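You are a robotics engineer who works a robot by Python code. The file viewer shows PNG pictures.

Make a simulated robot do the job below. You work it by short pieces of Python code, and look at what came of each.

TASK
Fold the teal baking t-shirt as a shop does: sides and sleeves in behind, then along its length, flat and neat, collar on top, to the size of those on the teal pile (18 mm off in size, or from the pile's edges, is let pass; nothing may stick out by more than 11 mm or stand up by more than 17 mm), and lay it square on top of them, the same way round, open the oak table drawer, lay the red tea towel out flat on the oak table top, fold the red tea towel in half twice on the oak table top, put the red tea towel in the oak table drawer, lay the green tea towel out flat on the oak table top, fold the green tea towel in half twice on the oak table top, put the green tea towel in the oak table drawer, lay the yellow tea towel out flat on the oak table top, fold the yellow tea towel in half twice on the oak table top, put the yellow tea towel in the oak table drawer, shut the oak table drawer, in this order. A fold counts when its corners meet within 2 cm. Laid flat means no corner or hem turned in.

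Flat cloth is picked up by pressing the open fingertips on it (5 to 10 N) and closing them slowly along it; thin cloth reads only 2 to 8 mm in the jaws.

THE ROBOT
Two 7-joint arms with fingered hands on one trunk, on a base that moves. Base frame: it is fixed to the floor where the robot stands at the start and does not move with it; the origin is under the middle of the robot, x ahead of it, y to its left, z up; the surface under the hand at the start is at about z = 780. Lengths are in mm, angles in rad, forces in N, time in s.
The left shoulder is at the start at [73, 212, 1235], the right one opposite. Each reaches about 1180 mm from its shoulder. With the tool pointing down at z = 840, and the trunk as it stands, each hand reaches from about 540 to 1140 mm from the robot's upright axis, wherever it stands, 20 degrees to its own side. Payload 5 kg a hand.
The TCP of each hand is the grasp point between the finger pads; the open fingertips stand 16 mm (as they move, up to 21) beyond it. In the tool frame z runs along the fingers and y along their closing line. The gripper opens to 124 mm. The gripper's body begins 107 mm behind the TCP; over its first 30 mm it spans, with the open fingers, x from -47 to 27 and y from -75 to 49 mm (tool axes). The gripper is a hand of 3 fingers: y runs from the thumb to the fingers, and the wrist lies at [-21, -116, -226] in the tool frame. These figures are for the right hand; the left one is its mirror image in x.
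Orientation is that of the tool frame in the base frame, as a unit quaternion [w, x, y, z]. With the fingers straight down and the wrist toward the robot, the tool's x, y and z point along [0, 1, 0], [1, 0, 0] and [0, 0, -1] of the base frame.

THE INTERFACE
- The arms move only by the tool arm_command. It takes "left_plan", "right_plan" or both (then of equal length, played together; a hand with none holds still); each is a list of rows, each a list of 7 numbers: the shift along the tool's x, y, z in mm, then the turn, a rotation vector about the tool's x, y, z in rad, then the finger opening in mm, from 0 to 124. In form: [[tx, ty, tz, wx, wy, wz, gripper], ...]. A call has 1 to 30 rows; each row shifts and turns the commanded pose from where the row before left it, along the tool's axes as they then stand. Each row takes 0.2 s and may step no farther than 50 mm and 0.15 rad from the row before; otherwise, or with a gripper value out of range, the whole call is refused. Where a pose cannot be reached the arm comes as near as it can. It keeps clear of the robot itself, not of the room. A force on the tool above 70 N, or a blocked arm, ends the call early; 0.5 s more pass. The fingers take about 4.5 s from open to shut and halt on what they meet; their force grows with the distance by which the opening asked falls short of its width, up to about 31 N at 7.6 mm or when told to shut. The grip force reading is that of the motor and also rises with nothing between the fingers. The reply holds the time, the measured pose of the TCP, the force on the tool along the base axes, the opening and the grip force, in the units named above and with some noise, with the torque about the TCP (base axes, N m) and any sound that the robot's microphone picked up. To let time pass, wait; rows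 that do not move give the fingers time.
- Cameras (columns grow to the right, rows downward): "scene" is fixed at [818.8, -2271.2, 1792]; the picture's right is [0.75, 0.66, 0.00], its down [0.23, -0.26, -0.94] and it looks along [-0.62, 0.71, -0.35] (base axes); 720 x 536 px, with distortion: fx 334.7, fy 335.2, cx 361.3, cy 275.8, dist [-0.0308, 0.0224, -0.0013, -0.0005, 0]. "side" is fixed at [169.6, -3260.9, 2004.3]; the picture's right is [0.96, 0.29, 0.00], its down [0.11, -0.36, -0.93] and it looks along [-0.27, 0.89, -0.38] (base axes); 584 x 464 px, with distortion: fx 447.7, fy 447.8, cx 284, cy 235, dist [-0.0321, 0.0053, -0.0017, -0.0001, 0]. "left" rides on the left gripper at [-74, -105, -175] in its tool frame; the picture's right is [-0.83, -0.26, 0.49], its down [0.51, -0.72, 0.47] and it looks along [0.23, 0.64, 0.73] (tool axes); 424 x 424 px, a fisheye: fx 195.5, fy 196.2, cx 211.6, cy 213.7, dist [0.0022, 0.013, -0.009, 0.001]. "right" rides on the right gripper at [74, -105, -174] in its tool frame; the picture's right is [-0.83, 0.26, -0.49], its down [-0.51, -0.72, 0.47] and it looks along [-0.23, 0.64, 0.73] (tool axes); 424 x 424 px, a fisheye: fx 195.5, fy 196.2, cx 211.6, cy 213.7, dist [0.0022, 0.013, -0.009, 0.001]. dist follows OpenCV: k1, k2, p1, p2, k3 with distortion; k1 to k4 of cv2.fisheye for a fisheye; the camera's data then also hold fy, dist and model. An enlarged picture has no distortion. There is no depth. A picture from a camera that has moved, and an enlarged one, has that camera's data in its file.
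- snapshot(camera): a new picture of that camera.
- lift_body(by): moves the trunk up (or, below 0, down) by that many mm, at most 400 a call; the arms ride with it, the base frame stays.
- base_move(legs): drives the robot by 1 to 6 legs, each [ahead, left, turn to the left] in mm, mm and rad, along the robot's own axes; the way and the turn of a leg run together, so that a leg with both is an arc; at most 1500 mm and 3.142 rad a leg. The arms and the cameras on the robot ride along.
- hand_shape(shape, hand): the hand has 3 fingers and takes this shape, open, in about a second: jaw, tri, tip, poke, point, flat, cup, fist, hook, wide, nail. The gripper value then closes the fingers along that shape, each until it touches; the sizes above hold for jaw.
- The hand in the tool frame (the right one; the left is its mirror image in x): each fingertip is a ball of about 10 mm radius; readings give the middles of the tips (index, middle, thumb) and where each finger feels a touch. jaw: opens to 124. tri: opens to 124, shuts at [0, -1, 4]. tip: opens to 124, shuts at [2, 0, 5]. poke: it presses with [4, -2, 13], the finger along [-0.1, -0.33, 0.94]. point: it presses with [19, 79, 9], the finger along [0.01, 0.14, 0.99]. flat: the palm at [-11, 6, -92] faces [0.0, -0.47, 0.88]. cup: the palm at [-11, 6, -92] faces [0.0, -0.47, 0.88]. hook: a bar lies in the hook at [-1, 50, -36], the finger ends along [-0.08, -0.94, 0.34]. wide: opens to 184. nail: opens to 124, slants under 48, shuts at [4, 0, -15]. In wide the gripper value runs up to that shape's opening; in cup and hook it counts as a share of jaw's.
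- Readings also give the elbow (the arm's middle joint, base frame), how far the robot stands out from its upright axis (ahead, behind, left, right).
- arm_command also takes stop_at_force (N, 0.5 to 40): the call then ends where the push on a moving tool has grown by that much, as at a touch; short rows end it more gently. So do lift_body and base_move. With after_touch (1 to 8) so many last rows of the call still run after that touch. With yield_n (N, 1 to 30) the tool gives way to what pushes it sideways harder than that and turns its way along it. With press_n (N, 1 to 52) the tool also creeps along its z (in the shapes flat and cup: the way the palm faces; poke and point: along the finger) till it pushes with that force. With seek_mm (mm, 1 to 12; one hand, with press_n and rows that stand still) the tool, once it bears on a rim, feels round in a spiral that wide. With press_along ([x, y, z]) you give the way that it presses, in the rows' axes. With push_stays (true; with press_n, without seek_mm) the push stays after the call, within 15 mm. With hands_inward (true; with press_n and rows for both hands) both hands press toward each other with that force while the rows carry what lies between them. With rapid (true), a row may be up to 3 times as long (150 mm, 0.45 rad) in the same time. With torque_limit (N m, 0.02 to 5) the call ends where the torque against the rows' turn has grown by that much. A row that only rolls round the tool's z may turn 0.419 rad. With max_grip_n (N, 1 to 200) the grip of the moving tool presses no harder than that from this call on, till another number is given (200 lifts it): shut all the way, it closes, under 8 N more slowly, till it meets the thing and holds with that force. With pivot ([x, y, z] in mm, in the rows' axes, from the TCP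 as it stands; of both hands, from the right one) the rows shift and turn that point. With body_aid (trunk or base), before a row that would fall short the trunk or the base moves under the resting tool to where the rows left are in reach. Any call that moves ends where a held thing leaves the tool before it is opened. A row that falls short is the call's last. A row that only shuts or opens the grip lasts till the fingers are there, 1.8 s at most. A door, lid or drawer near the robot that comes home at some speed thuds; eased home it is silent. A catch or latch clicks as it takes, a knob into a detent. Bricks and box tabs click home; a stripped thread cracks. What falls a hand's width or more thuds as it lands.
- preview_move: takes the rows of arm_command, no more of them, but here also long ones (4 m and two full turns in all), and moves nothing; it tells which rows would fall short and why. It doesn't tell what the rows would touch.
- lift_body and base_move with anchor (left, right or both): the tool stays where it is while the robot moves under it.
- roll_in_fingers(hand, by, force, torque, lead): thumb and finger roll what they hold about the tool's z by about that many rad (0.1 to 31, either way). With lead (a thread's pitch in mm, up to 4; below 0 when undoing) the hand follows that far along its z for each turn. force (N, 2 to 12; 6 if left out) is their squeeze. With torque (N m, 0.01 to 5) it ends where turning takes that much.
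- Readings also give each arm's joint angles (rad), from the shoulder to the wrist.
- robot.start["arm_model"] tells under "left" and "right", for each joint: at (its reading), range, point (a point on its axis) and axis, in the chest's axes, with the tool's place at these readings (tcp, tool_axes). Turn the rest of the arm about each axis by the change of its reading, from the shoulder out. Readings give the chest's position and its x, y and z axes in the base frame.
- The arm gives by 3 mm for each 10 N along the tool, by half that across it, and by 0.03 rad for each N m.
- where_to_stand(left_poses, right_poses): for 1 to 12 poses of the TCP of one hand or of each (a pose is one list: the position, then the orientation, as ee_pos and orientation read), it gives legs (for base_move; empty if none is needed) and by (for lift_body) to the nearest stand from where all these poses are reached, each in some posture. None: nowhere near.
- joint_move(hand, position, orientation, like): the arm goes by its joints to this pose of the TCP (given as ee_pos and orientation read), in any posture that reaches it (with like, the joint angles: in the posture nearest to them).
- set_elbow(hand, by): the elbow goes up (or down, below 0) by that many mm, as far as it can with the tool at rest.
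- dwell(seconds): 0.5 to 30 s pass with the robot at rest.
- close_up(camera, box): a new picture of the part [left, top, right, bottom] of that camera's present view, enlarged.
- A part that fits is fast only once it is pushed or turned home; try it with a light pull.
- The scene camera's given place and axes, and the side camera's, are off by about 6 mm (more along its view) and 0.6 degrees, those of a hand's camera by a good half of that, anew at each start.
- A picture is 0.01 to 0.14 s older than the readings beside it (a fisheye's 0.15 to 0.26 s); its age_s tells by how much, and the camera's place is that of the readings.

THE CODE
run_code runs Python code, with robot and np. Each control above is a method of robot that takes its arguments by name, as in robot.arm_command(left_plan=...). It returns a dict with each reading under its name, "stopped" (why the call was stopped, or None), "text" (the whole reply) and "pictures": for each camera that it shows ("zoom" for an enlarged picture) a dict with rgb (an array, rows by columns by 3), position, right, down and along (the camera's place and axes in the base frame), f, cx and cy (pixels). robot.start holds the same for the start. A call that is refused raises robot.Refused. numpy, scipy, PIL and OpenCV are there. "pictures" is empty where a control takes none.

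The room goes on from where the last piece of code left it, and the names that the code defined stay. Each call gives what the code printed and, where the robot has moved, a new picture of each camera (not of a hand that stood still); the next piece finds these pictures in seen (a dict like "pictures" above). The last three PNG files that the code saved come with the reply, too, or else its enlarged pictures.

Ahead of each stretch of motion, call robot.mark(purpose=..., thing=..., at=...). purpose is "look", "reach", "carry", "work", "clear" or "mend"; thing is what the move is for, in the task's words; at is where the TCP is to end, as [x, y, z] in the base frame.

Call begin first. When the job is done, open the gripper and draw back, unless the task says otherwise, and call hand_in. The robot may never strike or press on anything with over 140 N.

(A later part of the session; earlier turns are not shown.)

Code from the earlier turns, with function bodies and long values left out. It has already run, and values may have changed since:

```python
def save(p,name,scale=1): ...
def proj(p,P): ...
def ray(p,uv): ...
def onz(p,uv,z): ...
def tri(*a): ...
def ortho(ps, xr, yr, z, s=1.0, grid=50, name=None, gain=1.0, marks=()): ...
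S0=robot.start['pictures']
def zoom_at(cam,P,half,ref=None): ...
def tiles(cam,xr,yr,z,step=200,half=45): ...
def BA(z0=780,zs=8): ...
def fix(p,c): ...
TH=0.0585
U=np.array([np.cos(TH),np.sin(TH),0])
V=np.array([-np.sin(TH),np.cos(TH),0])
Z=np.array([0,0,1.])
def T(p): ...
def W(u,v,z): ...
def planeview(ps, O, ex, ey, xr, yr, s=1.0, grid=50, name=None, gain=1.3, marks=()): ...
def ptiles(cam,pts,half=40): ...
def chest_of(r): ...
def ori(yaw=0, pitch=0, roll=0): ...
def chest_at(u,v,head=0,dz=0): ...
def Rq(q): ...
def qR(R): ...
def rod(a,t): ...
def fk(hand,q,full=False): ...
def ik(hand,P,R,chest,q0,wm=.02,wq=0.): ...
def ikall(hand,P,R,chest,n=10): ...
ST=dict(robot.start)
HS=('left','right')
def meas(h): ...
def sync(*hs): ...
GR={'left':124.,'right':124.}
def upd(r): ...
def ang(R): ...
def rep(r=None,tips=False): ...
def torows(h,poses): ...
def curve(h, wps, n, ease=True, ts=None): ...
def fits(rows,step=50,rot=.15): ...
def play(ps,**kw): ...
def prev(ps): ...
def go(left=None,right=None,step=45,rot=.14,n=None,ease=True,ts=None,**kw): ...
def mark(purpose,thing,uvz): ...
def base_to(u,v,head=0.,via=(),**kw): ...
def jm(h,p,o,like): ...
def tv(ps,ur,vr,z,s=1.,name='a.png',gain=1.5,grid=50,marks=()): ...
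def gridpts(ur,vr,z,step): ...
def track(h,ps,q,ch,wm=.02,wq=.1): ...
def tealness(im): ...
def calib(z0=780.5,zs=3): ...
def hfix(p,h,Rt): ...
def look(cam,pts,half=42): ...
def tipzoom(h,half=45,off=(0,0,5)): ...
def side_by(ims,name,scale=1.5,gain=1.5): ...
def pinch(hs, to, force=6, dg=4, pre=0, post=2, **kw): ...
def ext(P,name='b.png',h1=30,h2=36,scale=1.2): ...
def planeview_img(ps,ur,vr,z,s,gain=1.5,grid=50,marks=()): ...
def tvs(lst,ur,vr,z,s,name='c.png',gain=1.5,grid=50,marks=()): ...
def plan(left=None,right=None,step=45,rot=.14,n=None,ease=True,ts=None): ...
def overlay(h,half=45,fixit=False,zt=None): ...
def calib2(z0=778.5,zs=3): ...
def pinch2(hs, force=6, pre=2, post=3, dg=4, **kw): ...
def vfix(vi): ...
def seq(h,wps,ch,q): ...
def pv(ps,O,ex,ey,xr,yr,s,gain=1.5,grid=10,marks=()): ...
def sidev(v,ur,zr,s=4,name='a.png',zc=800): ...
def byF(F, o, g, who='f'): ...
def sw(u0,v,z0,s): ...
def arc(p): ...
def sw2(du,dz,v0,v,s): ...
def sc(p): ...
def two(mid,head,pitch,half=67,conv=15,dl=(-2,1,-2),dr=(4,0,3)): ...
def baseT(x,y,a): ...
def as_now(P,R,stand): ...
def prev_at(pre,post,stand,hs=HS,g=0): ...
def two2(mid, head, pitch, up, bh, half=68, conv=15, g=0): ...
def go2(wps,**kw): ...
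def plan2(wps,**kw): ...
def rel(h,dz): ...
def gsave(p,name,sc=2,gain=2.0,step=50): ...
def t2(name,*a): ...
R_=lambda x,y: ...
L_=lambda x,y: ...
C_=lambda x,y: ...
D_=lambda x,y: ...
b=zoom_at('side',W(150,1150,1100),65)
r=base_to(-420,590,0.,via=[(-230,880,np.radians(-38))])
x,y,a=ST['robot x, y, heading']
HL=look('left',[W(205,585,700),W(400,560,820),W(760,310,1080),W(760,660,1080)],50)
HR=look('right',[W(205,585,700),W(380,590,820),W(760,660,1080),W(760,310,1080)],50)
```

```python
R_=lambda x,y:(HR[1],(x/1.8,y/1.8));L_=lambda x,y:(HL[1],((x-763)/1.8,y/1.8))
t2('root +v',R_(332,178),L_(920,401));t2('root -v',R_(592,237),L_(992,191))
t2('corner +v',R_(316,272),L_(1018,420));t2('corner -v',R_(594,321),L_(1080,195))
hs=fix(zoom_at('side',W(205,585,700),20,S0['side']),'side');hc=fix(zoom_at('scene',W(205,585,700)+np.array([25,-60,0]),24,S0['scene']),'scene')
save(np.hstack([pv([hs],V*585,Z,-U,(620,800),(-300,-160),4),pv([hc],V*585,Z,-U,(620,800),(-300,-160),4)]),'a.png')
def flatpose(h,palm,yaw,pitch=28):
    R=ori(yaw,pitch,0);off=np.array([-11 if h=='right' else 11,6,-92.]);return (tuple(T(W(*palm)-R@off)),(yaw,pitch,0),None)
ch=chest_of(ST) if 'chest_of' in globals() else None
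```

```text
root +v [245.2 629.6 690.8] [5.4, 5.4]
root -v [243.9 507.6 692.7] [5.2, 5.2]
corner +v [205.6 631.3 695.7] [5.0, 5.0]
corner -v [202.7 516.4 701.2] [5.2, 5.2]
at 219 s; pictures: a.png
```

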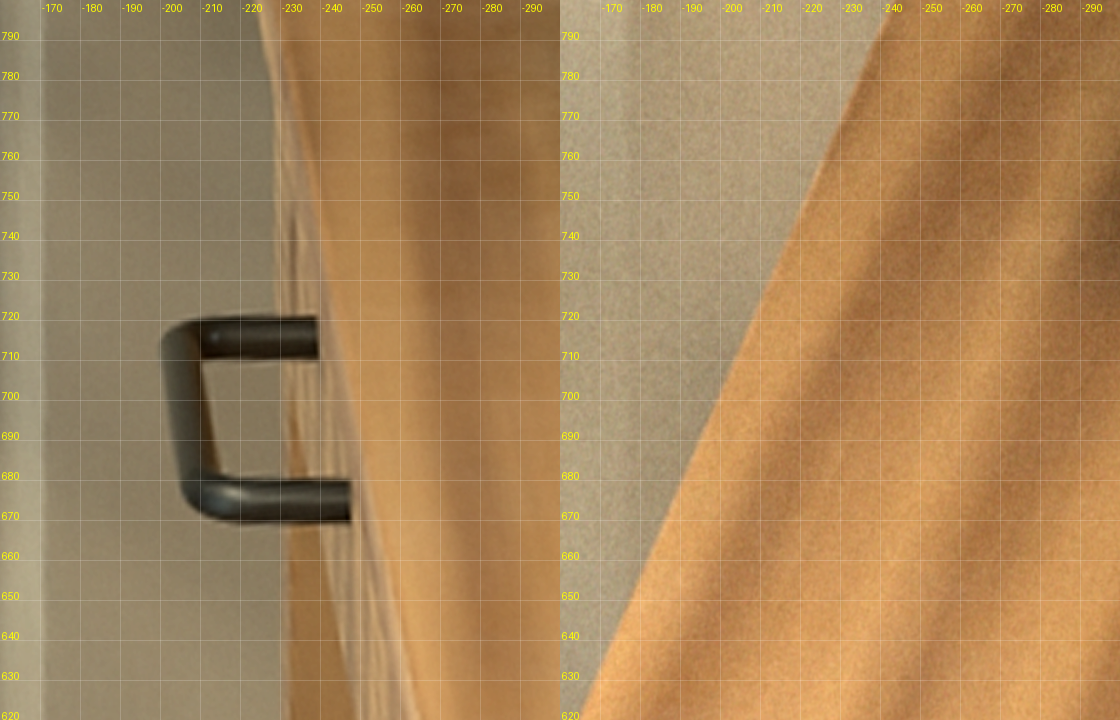

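```python
def campos(h,w): return T(W(*w[0])+ori(*w[1])@np.array([74 if h=='right' else -74,-105,-175.]))
fR=flatpose('right',(356,478,990),5,26);fL=flatpose('left',(350,674,990),-7,26)
print(fR,fL,campos('right',fR),campos('left',fL))
dR=flatpose('right',(356,478,835),5,26);dL=flatpose('left',(350,674,830),-7,26)
ps=plan(left=[((290,715,925),(-22,27,0),40),fL[:2]+(60,),dL],right=[((260,530,930),(0,27,0),40),fR[:2]+(60,),dR]);prev(ps)
ch=chest_of(ST)
seq('right',[fR[:2],dR[:2]],ch,ST['right_joint angles']);seq('left',[fL[:2],dL[:2]],ch,ST['left_joint angles']);
```

```text
((np.float64(389.8457207731241), np.float64(492.00313508948915), np.float64(904.6807208597421)), (5, 26, 0), None) ((np.float64(383.33640050762966), np.float64(658.8241966215401), np.float64(904.6807208597421)), (-7, 26, 0), None) [ 212.95891299  550.81021266 1015.94070855] [ 204.50500998  606.2262033  1015.94070855]
14 rows: every row is in reach
left fingertips at the last pose, as now bent (base frame): [[367.0, 669.0, 750.0], [368.0, 694.0, 750.0], [324.0, 681.0, 730.0]]
right fingertips at the last pose, as now bent (base frame): [[381.0, 525.0, 756.0], [386.0, 502.0, 755.0], [340.0, 510.0, 735.0]]
    (np.float64(389.8457207731241), np.float64(492.00313508948915), np.float64(904.6807208597421)) (5, 26, 0) [ 1.13  0.66 -0.81  1.99  0.11 -1.17  0.92] err 0 0.0 mg 0.52 elb [-80. 120. 940.]
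    (np.float64(389.8457207731241), np.float64(492.00313508948915), np.float64(749.6807208597421)) (5, 26, 0) [ 0.91  0.56 -0.76  1.8  -0.11 -0.92  0.93] err 0 0.0 mg 0.71 elb [-140.  160.  860.]
    (np.float64(383.33640050762966), np.float64(658.8241966215401), np.float64(904.6807208597421)) (-7, 26, 0) [ 1.19  0.58 -0.9   1.98  0.09 -1.19  0.93] err 0 0.0 mg 0.54 elb [ -60. 1050.  930.]
    (np.float64(383.33640050762966), np.float64(658.8241966215401), np.float64(744.6807208597421)) (-7, 26, 0) [ 0.96  0.5  -0.86  1.78 -0.14 -0.93  0.95] err 0 0.0 mg 0.73 elb [-130. 1020.  860.]
at 219 s; pictures: scene, side
```

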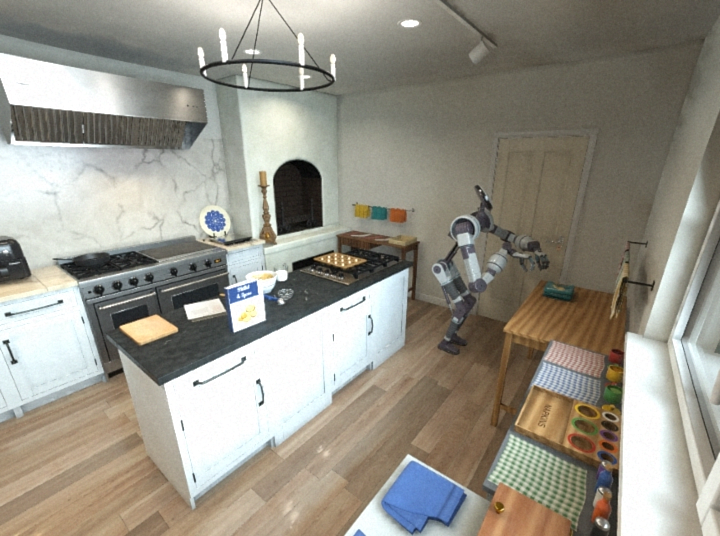

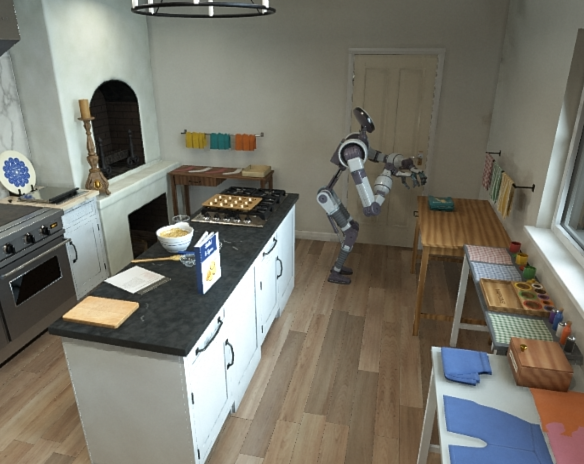

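```python
mark('reach','teal baking t-shirt',fR[0])
r=go(left=[((290,715,925),(-22,27,0),40),fL[:2]+(60,)],right=[((260,530,930),(0,27,0),40),fR[:2]+(60,)])
for h in HS: r=upd(robot.hand_shape(shape='flat',hand=h))
rep(r,True)
a=zoom_at('scene',W(380,520,920),48); b=zoom_at('side',W(380,560,920),42)
side_by([a['rgb'],b['rgb']],'a.png',1,1.3)
```

```text
left [382.9 658.3 904.8] [-7.  26.   0.2] open 0.0 gf 0.1 F [-0.1 -0.1  0.4] q [ 1.07  0.49 -0.74  1.98  0.06 -1.2   0.78] dcmd [-0.4 -0.5  0.1]
    tips [[-15.6, 113.8, -25.1], [14.9, 131.1, -23.0], [-52.9, 69.2, -58.2]] [[471.7, 631.7, 977.2], [491.7, 660.0, 983.0], [413.0, 601.2, 987.3]]
right [389.8 490.8 904.8] [ 4.7 26.1  0. ] open 119.0 gf 0.0 F [ 0.3 -0.4  0.1] q [ 0.99  0.52 -0.6   2.    0.07 -1.19  0.71] dcmd [-0.1 -1.3  0.1]
    tips [[16.4, 116.2, -26.6], [-14.8, 129.6, -20.5], [58.8, 65.2, -57.7]] [[480.7, 514.7, 979.9], [497.9, 484.8, 980.3], [417.9, 552.0, 985.4]]
t: 222.8 | trunk travel left (down, up): [-429.0, 134.0] | robot x, y, heading: [-447.2, 568.8, 0.07] | stands out: [920.0, 260.0, 500.0, 520.0] | chest position: [-392.6, 576.5, 1244.0] | stops so far: 1
at 223 s; pictures: scene, right, left, side, a.png
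```

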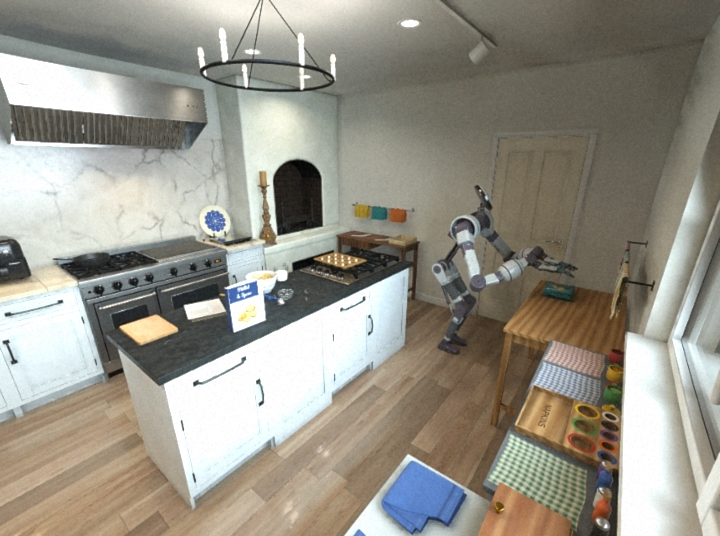

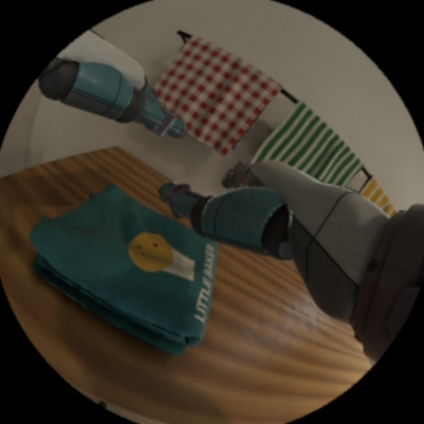

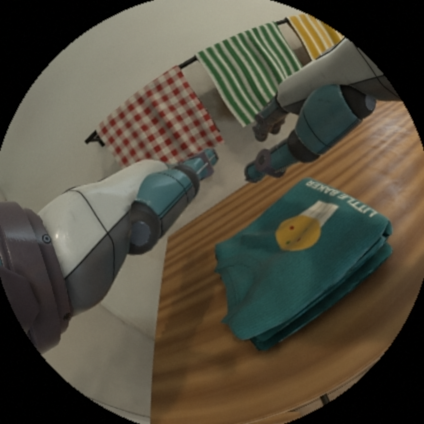

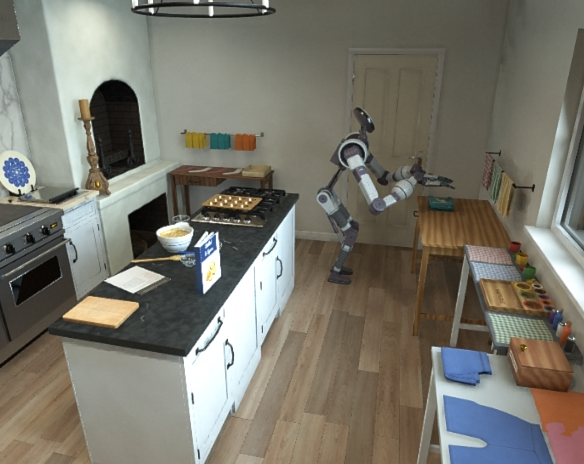

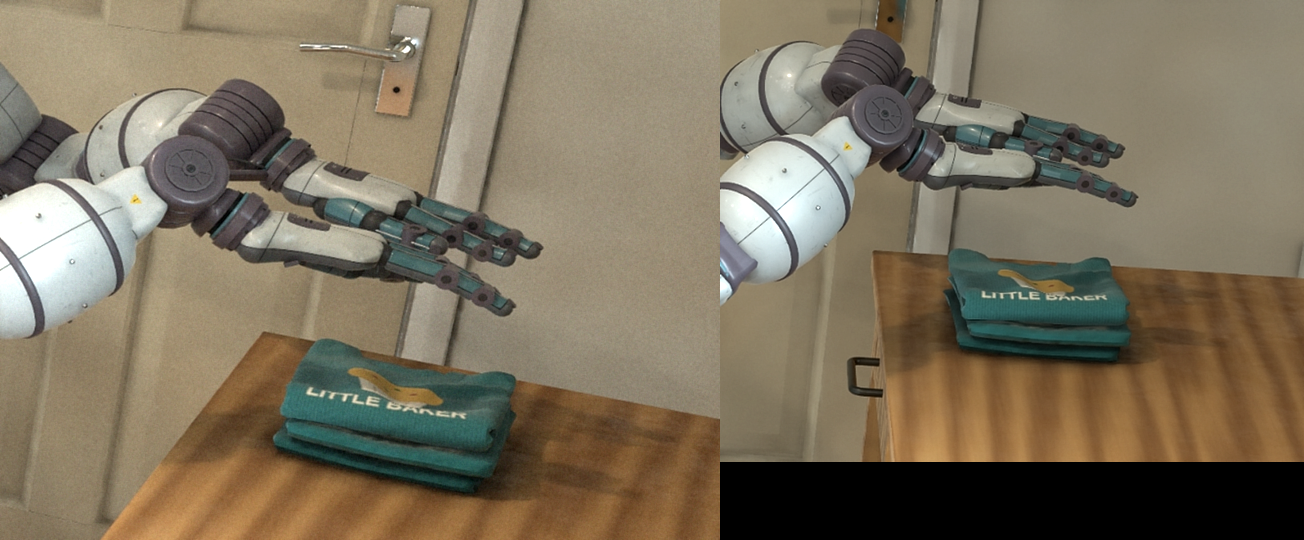

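```python
A_L=look('left',[W(410,570,830)],95);A_R=look('right',[W(410,570,830)],95)
TWL=look('left',[W(760,660,1080),W(760,310,1080),W(760,-45,1080)],55);TWR=look('right',[W(760,660,1080),W(760,310,1080),W(760,-45,1080)],55)
save(np.hstack([gsave(A_R[1],None,2,2.4),gsave(A_L[1],None,2,2.0)]),'a.png')
tvs([A_R,A_L],(280,560),(410,730),838,2.4,'b.png',2.0,20)
```

```text
at 223 s; pictures: a.png, b.png
```

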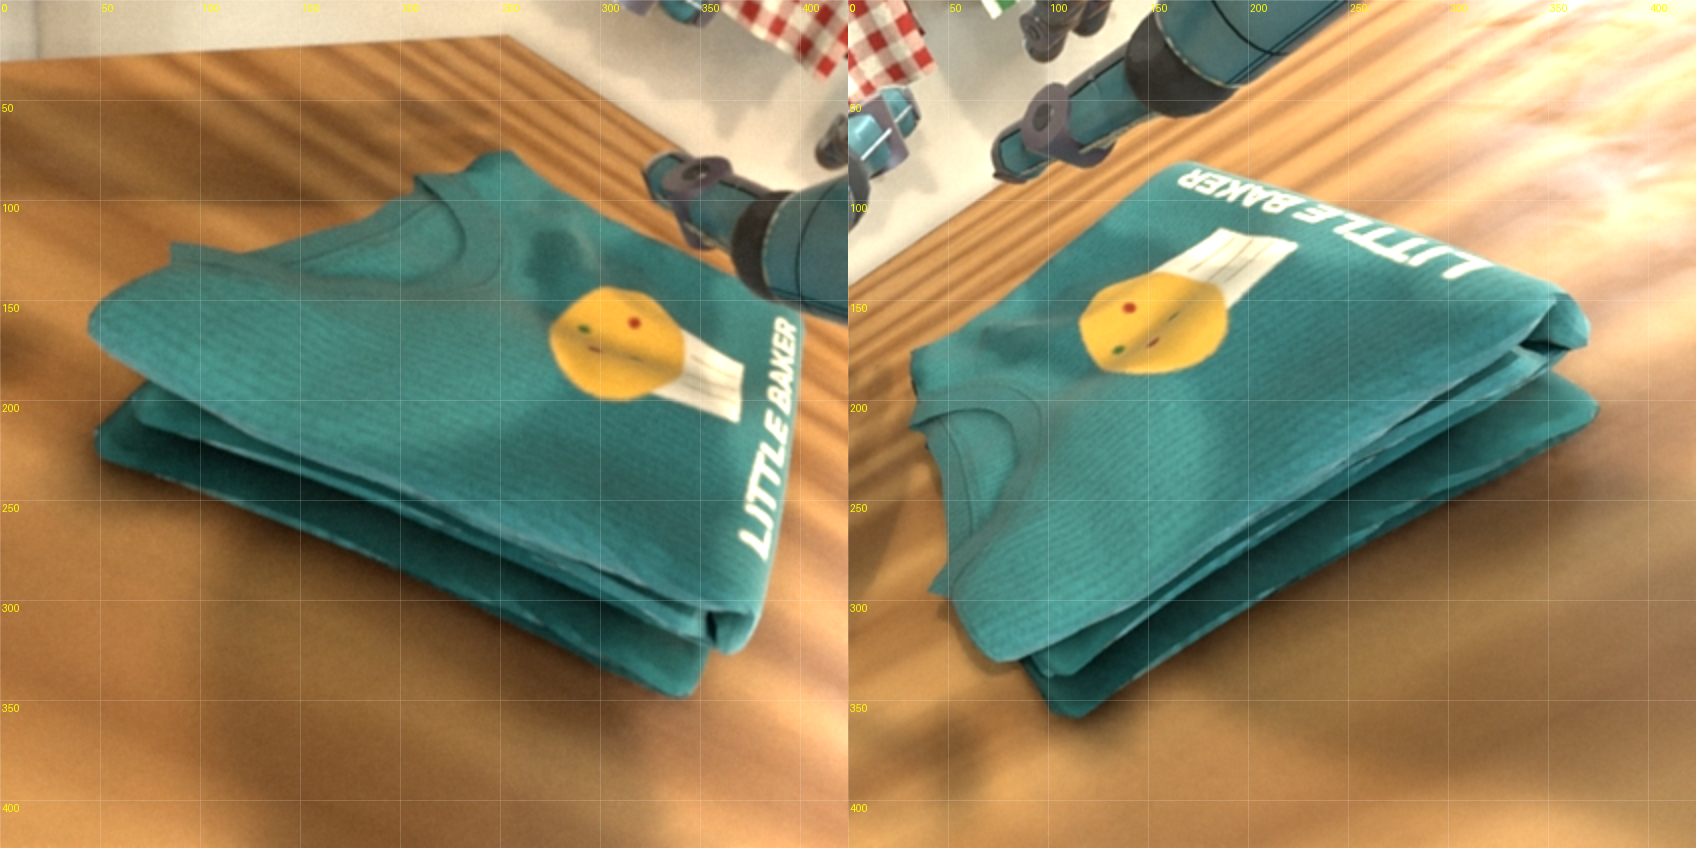

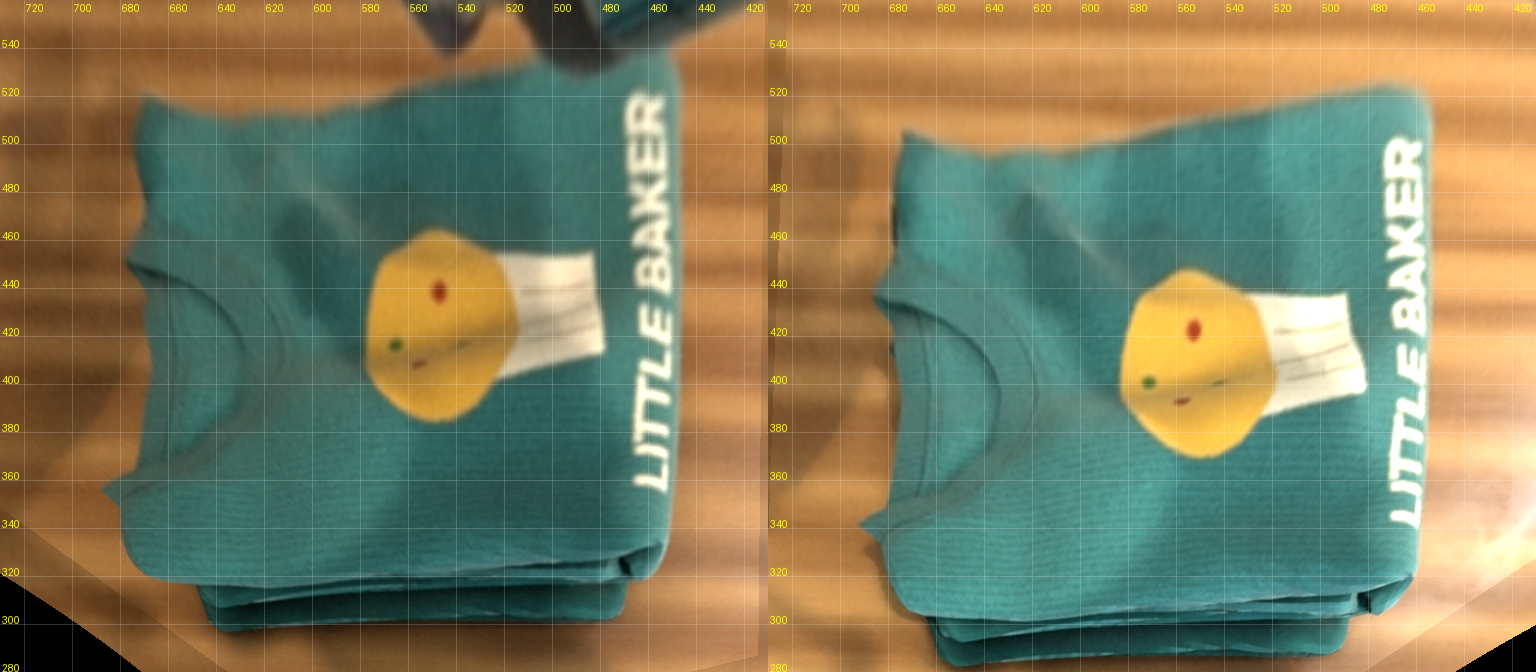

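```python
GR['left']=GR['right']=124
dR=flatpose('right',(358,474,868),4,29);dL=flatpose('left',(352,668,862),-7,29)
mark('work','teal baking t-shirt',flatpose('right',(358,474,835),4,29)[0])
r=go(left=[dL],right=[dR],n=6);rep(r)
rows=[[0,0,0,0,0,0,124.]]*12
r=upd(robot.arm_command(left_plan=rows,right_plan=rows,press_n=18));sync();rep(r,True)
a=zoom_at('scene',W(400,520,860),36); b=zoom_at('side',W(400,560,850),32)
side_by([a['rgb'],b['rgb']],'a.png',1,1.3)
```

```text
left [389.4 652.2 778.5] [-7.  28.9  0. ] open 0.0 gf 0.0 F [ 0.2 -0.1  0.5] q [ 0.92  0.46 -0.77  1.82 -0.16 -0.94  0.88] dcmd [-0.3 -0.  -0.1]
right [396.3 486.7 783.9] [ 3.7 28.7  0.2] open 119.0 gf 0.1 F [ 0.3 -0.2  0.3] q [ 0.85  0.49 -0.62  1.85 -0.13 -0.93  0.82] dcmd [-0.2 -1.1 -0.7]
t: 224.5 | left joints allow a turn about the tool's z of: [1.222, -0.873] | right joints allow a turn about the tool's z of: [0.873, -4.712] | trunk travel left (down, up): [-429.0, 134.0] | robot x, y, heading: [-447.2, 568.8, 0.07] | stands out: [920.0, 260.0, 490.0, 510.0] | chest position: [-392.6, 576.5, 1243.5] | stops so far: 1
left [388.2 651.4 751.1] [-6.3 28.3 -1.2] open 119.0 gf 0.1 F [ 2.   1.2 16.8] q [ 0.9   0.44 -0.76  1.77 -0.18 -0.89  0.89] dcmd [0. 0. 0.]
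    tips [[-16.1, 119.3, -31.1], [15.2, 130.9, -24.6], [-49.7, 70.2, -57.5]] [[476.1, 626.1, 835.3], [493.0, 655.6, 834.5], [416.7, 599.5, 835.9]]
right [394.2 489.8 759.4] [ 3.6 28.9  0.5] open 119.0 gf 0.0 F [-2.8  3.7 17.4] q [ 0.82  0.47 -0.62  1.8  -0.16 -0.88  0.83] dcmd [0. 0. 0.]
    tips [[16.2, 118.5, -30.9], [-14.9, 131.0, -23.7], [55.3, 67.1, -57.5]] [[481.8, 511.3, 843.9], [498.2, 481.2, 843.3], [421.4, 546.4, 842.6]]
t: 227.4 | left_mean force: [0.58, -1.0, 9.23] | right_mean force: [-0.22, 1.74, 9.89] | left joints allow a turn about the tool's z of: [1.222, -0.873] | right joints allow a turn about the tool's z of: [1.047, -1.222] | trunk travel left (down, up): [-429.0, 134.0] | robot x, y, heading: [-447.2, 568.8, 0.07] | stands out: [920.0, 260.0, 480.0, 500.0] | chest position: [-396.2, 576.9, 1243.7] | stops so far: 1
at 228 s; pictures: scene, right, left, side, a.png
```

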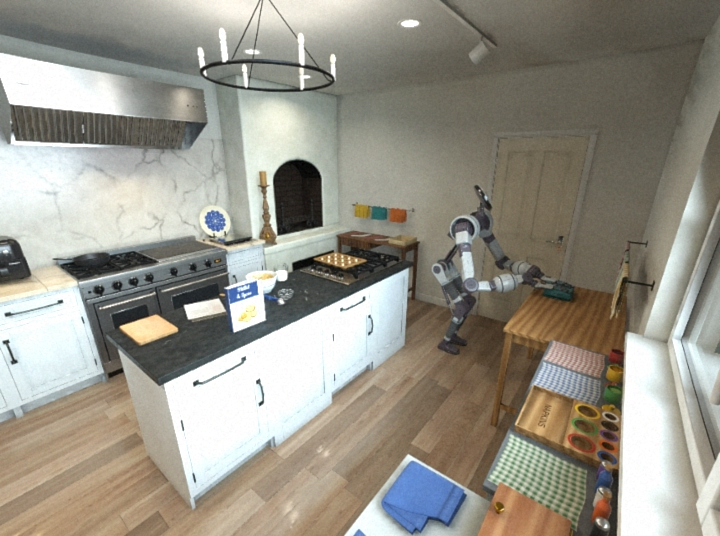

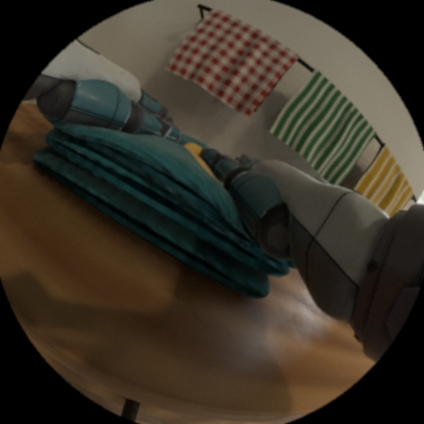

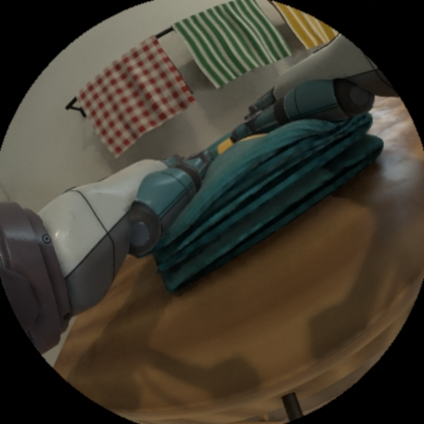

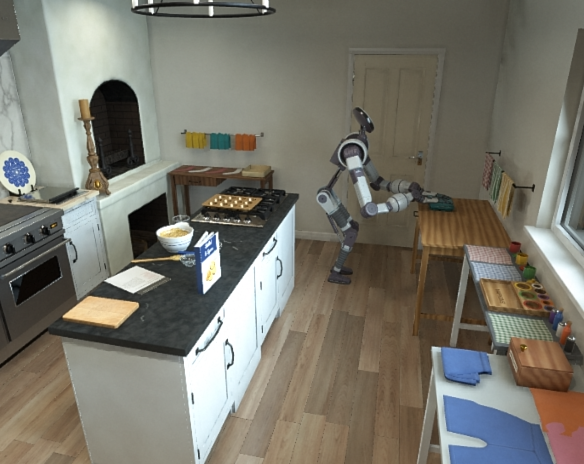

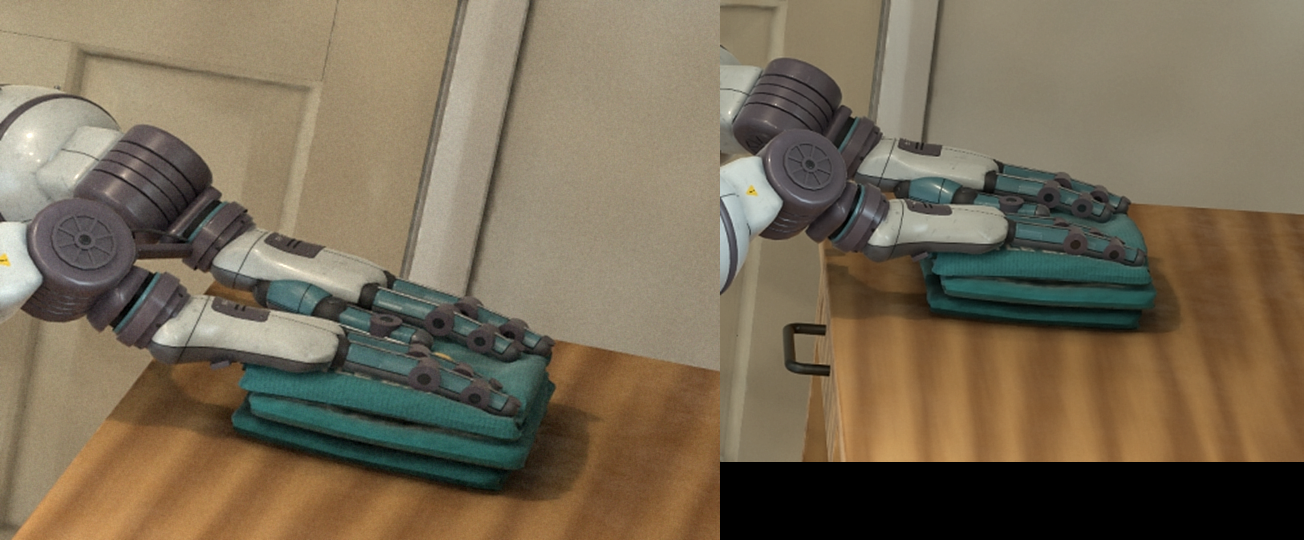

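```python
uR=flatpose('right',(352,476,905),4,29);uL=flatpose('left',(346,670,900),-7,29)
mark('clear','teal baking t-shirt',uR[0])
r=go(left=[uL],right=[uR],n=5);rep(r)
sidev(455,(290,560),(770,880),s=4,name='a.png',zc=815)
A_L=look('left',[W(390,570,825)],105);A_R=look('right',[W(390,570,825)],105)
save(np.hstack([pv(A_R,U*320,Z,V,(765,880),(420,720),2.8,2.4),pv(A_L,U*320,Z,V,(765,880),(420,720),2.8,2.4)]),'b.png')
save(np.hstack([gsave(A_R[1],None,2,2.4),gsave(A_L[1],None,2,2.0)]),'c.png')
```

```text
left [385.  653.5 806.7] [-7.5 29.6  1. ] open 119.0 gf 0.2 F [-0.  -0.3  0.5] q [ 0.93  0.46 -0.76  1.87 -0.15 -0.99  0.85] dcmd [ 1.2 -0.8 -9.9]
right [393.1 487.4 811.6] [ 4.  28.9 -0.4] open 119.0 gf 0.0 F [ 0.3 -0.4 -0.1] q [ 0.86  0.49 -0.61  1.89 -0.1  -0.98  0.78] dcmd [  2.6  -2.4 -10. ]
t: 229.2 | left joints allow a turn about the tool's z of: [4.887, -0.873] | right joints allow a turn about the tool's z of: [0.873, -4.712] | trunk travel left (down, up): [-429.0, 134.0] | robot x, y, heading: [-447.2, 568.8, 0.07] | stands out: [920.0, 260.0, 490.0, 510.0] | chest position: [-392.4, 576.7, 1243.5] | stops so far: 1
at 229 s; pictures: scene, right, left, side, a.png, b.png, c.png
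```

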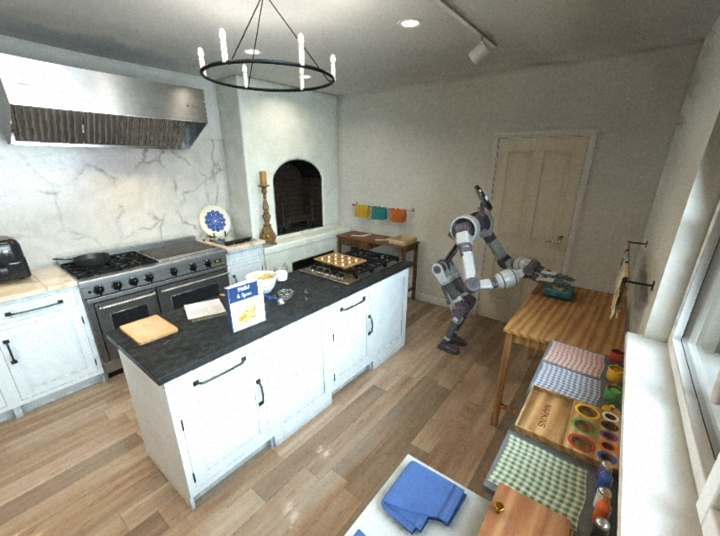

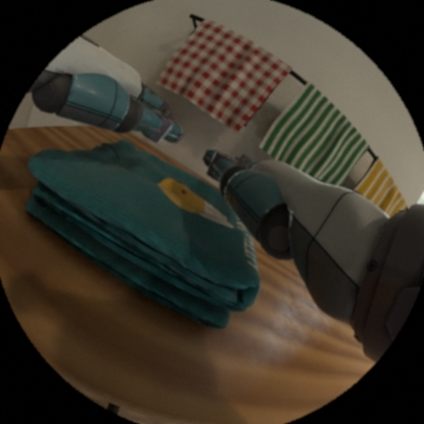

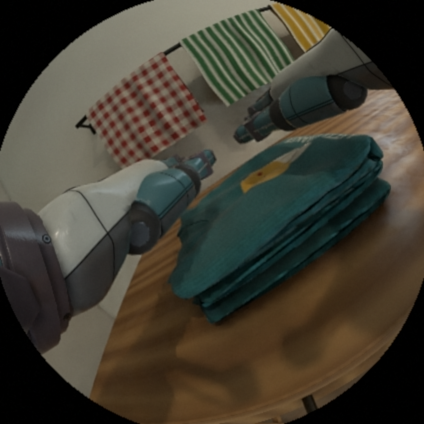

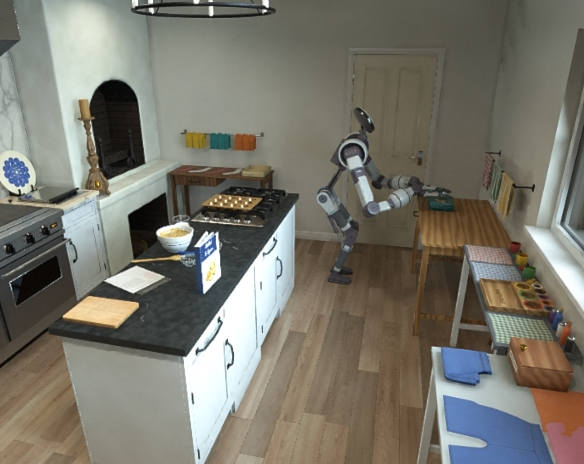

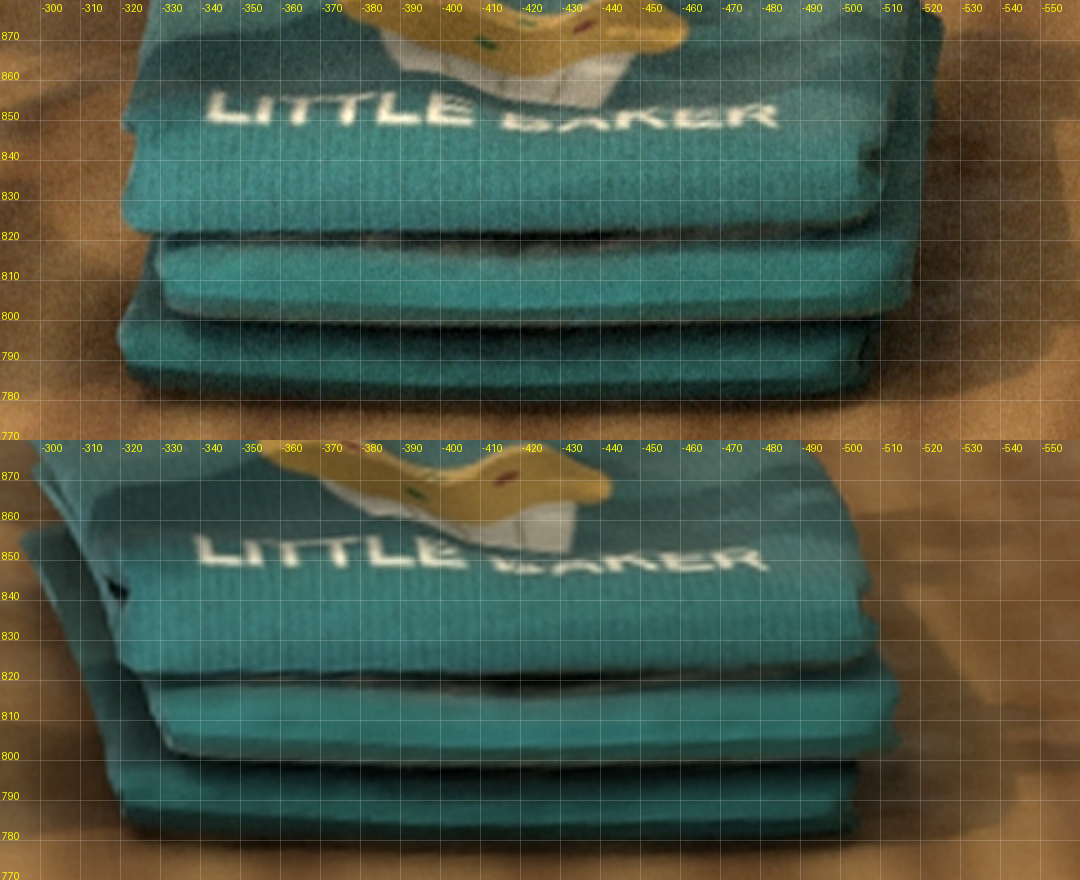

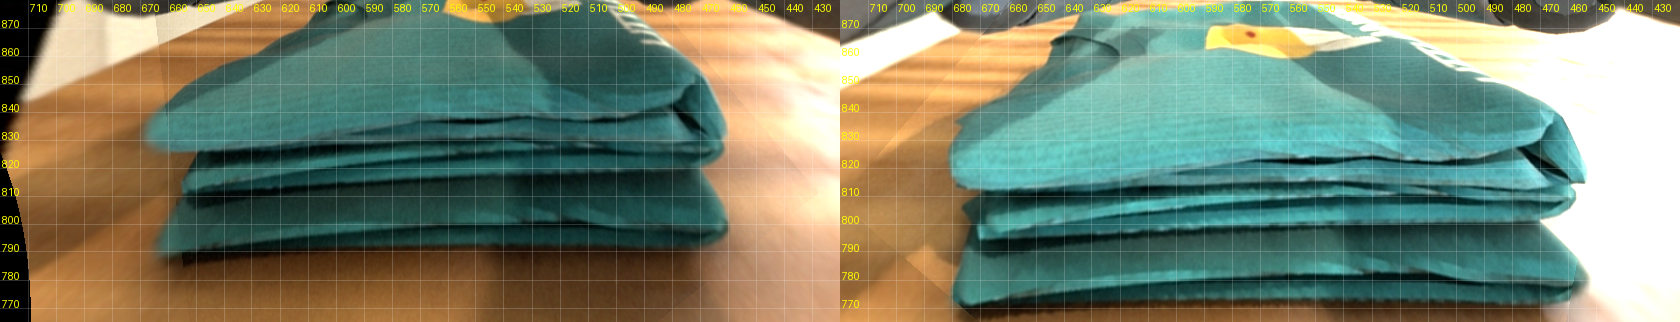

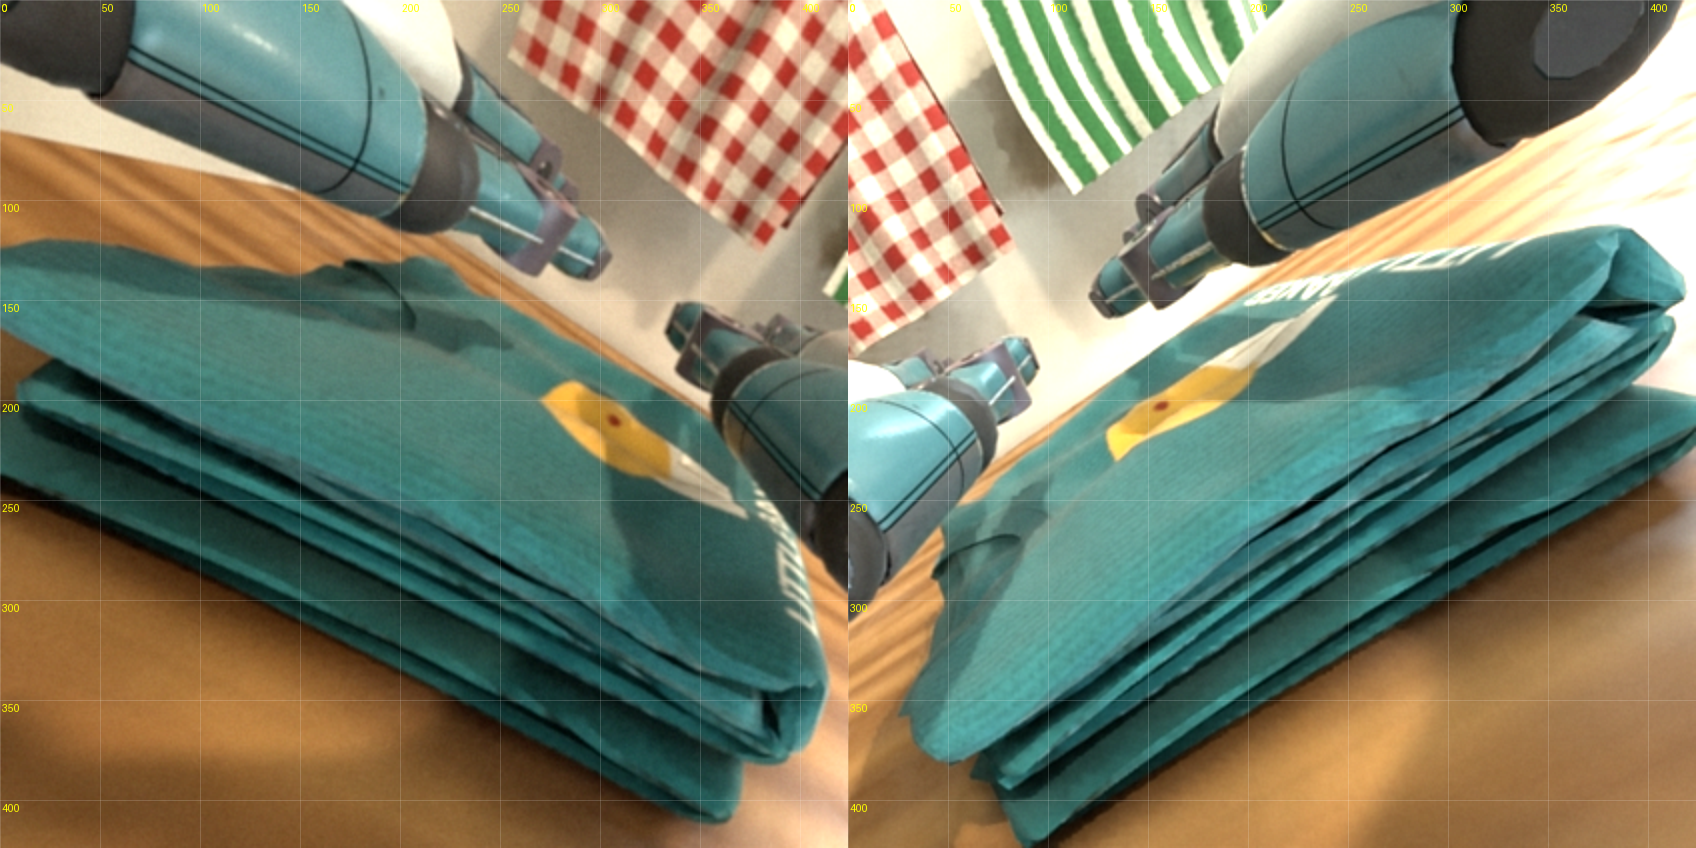

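```python
SC=fix(zoom_at('scene',W(420,560,830)+np.array([25,-60,0]),28,S0['scene']),'scene');SD=fix(zoom_at('side',W(420,560,830),24,S0['side']),'side')
gsave(SC,'b.png',1.5,1.6);gsave(SD,'c.png',2,1.6)
save(np.vstack([pv([SC],V*565,Z,-U,(800,880),(-540,-290),5,1.8),pv([SD],V*565,Z,-U,(800,880),(-540,-290),5,1.8)]),'a.png')
```

```text
at 229 s; pictures: b.png, c.png, a.png
```

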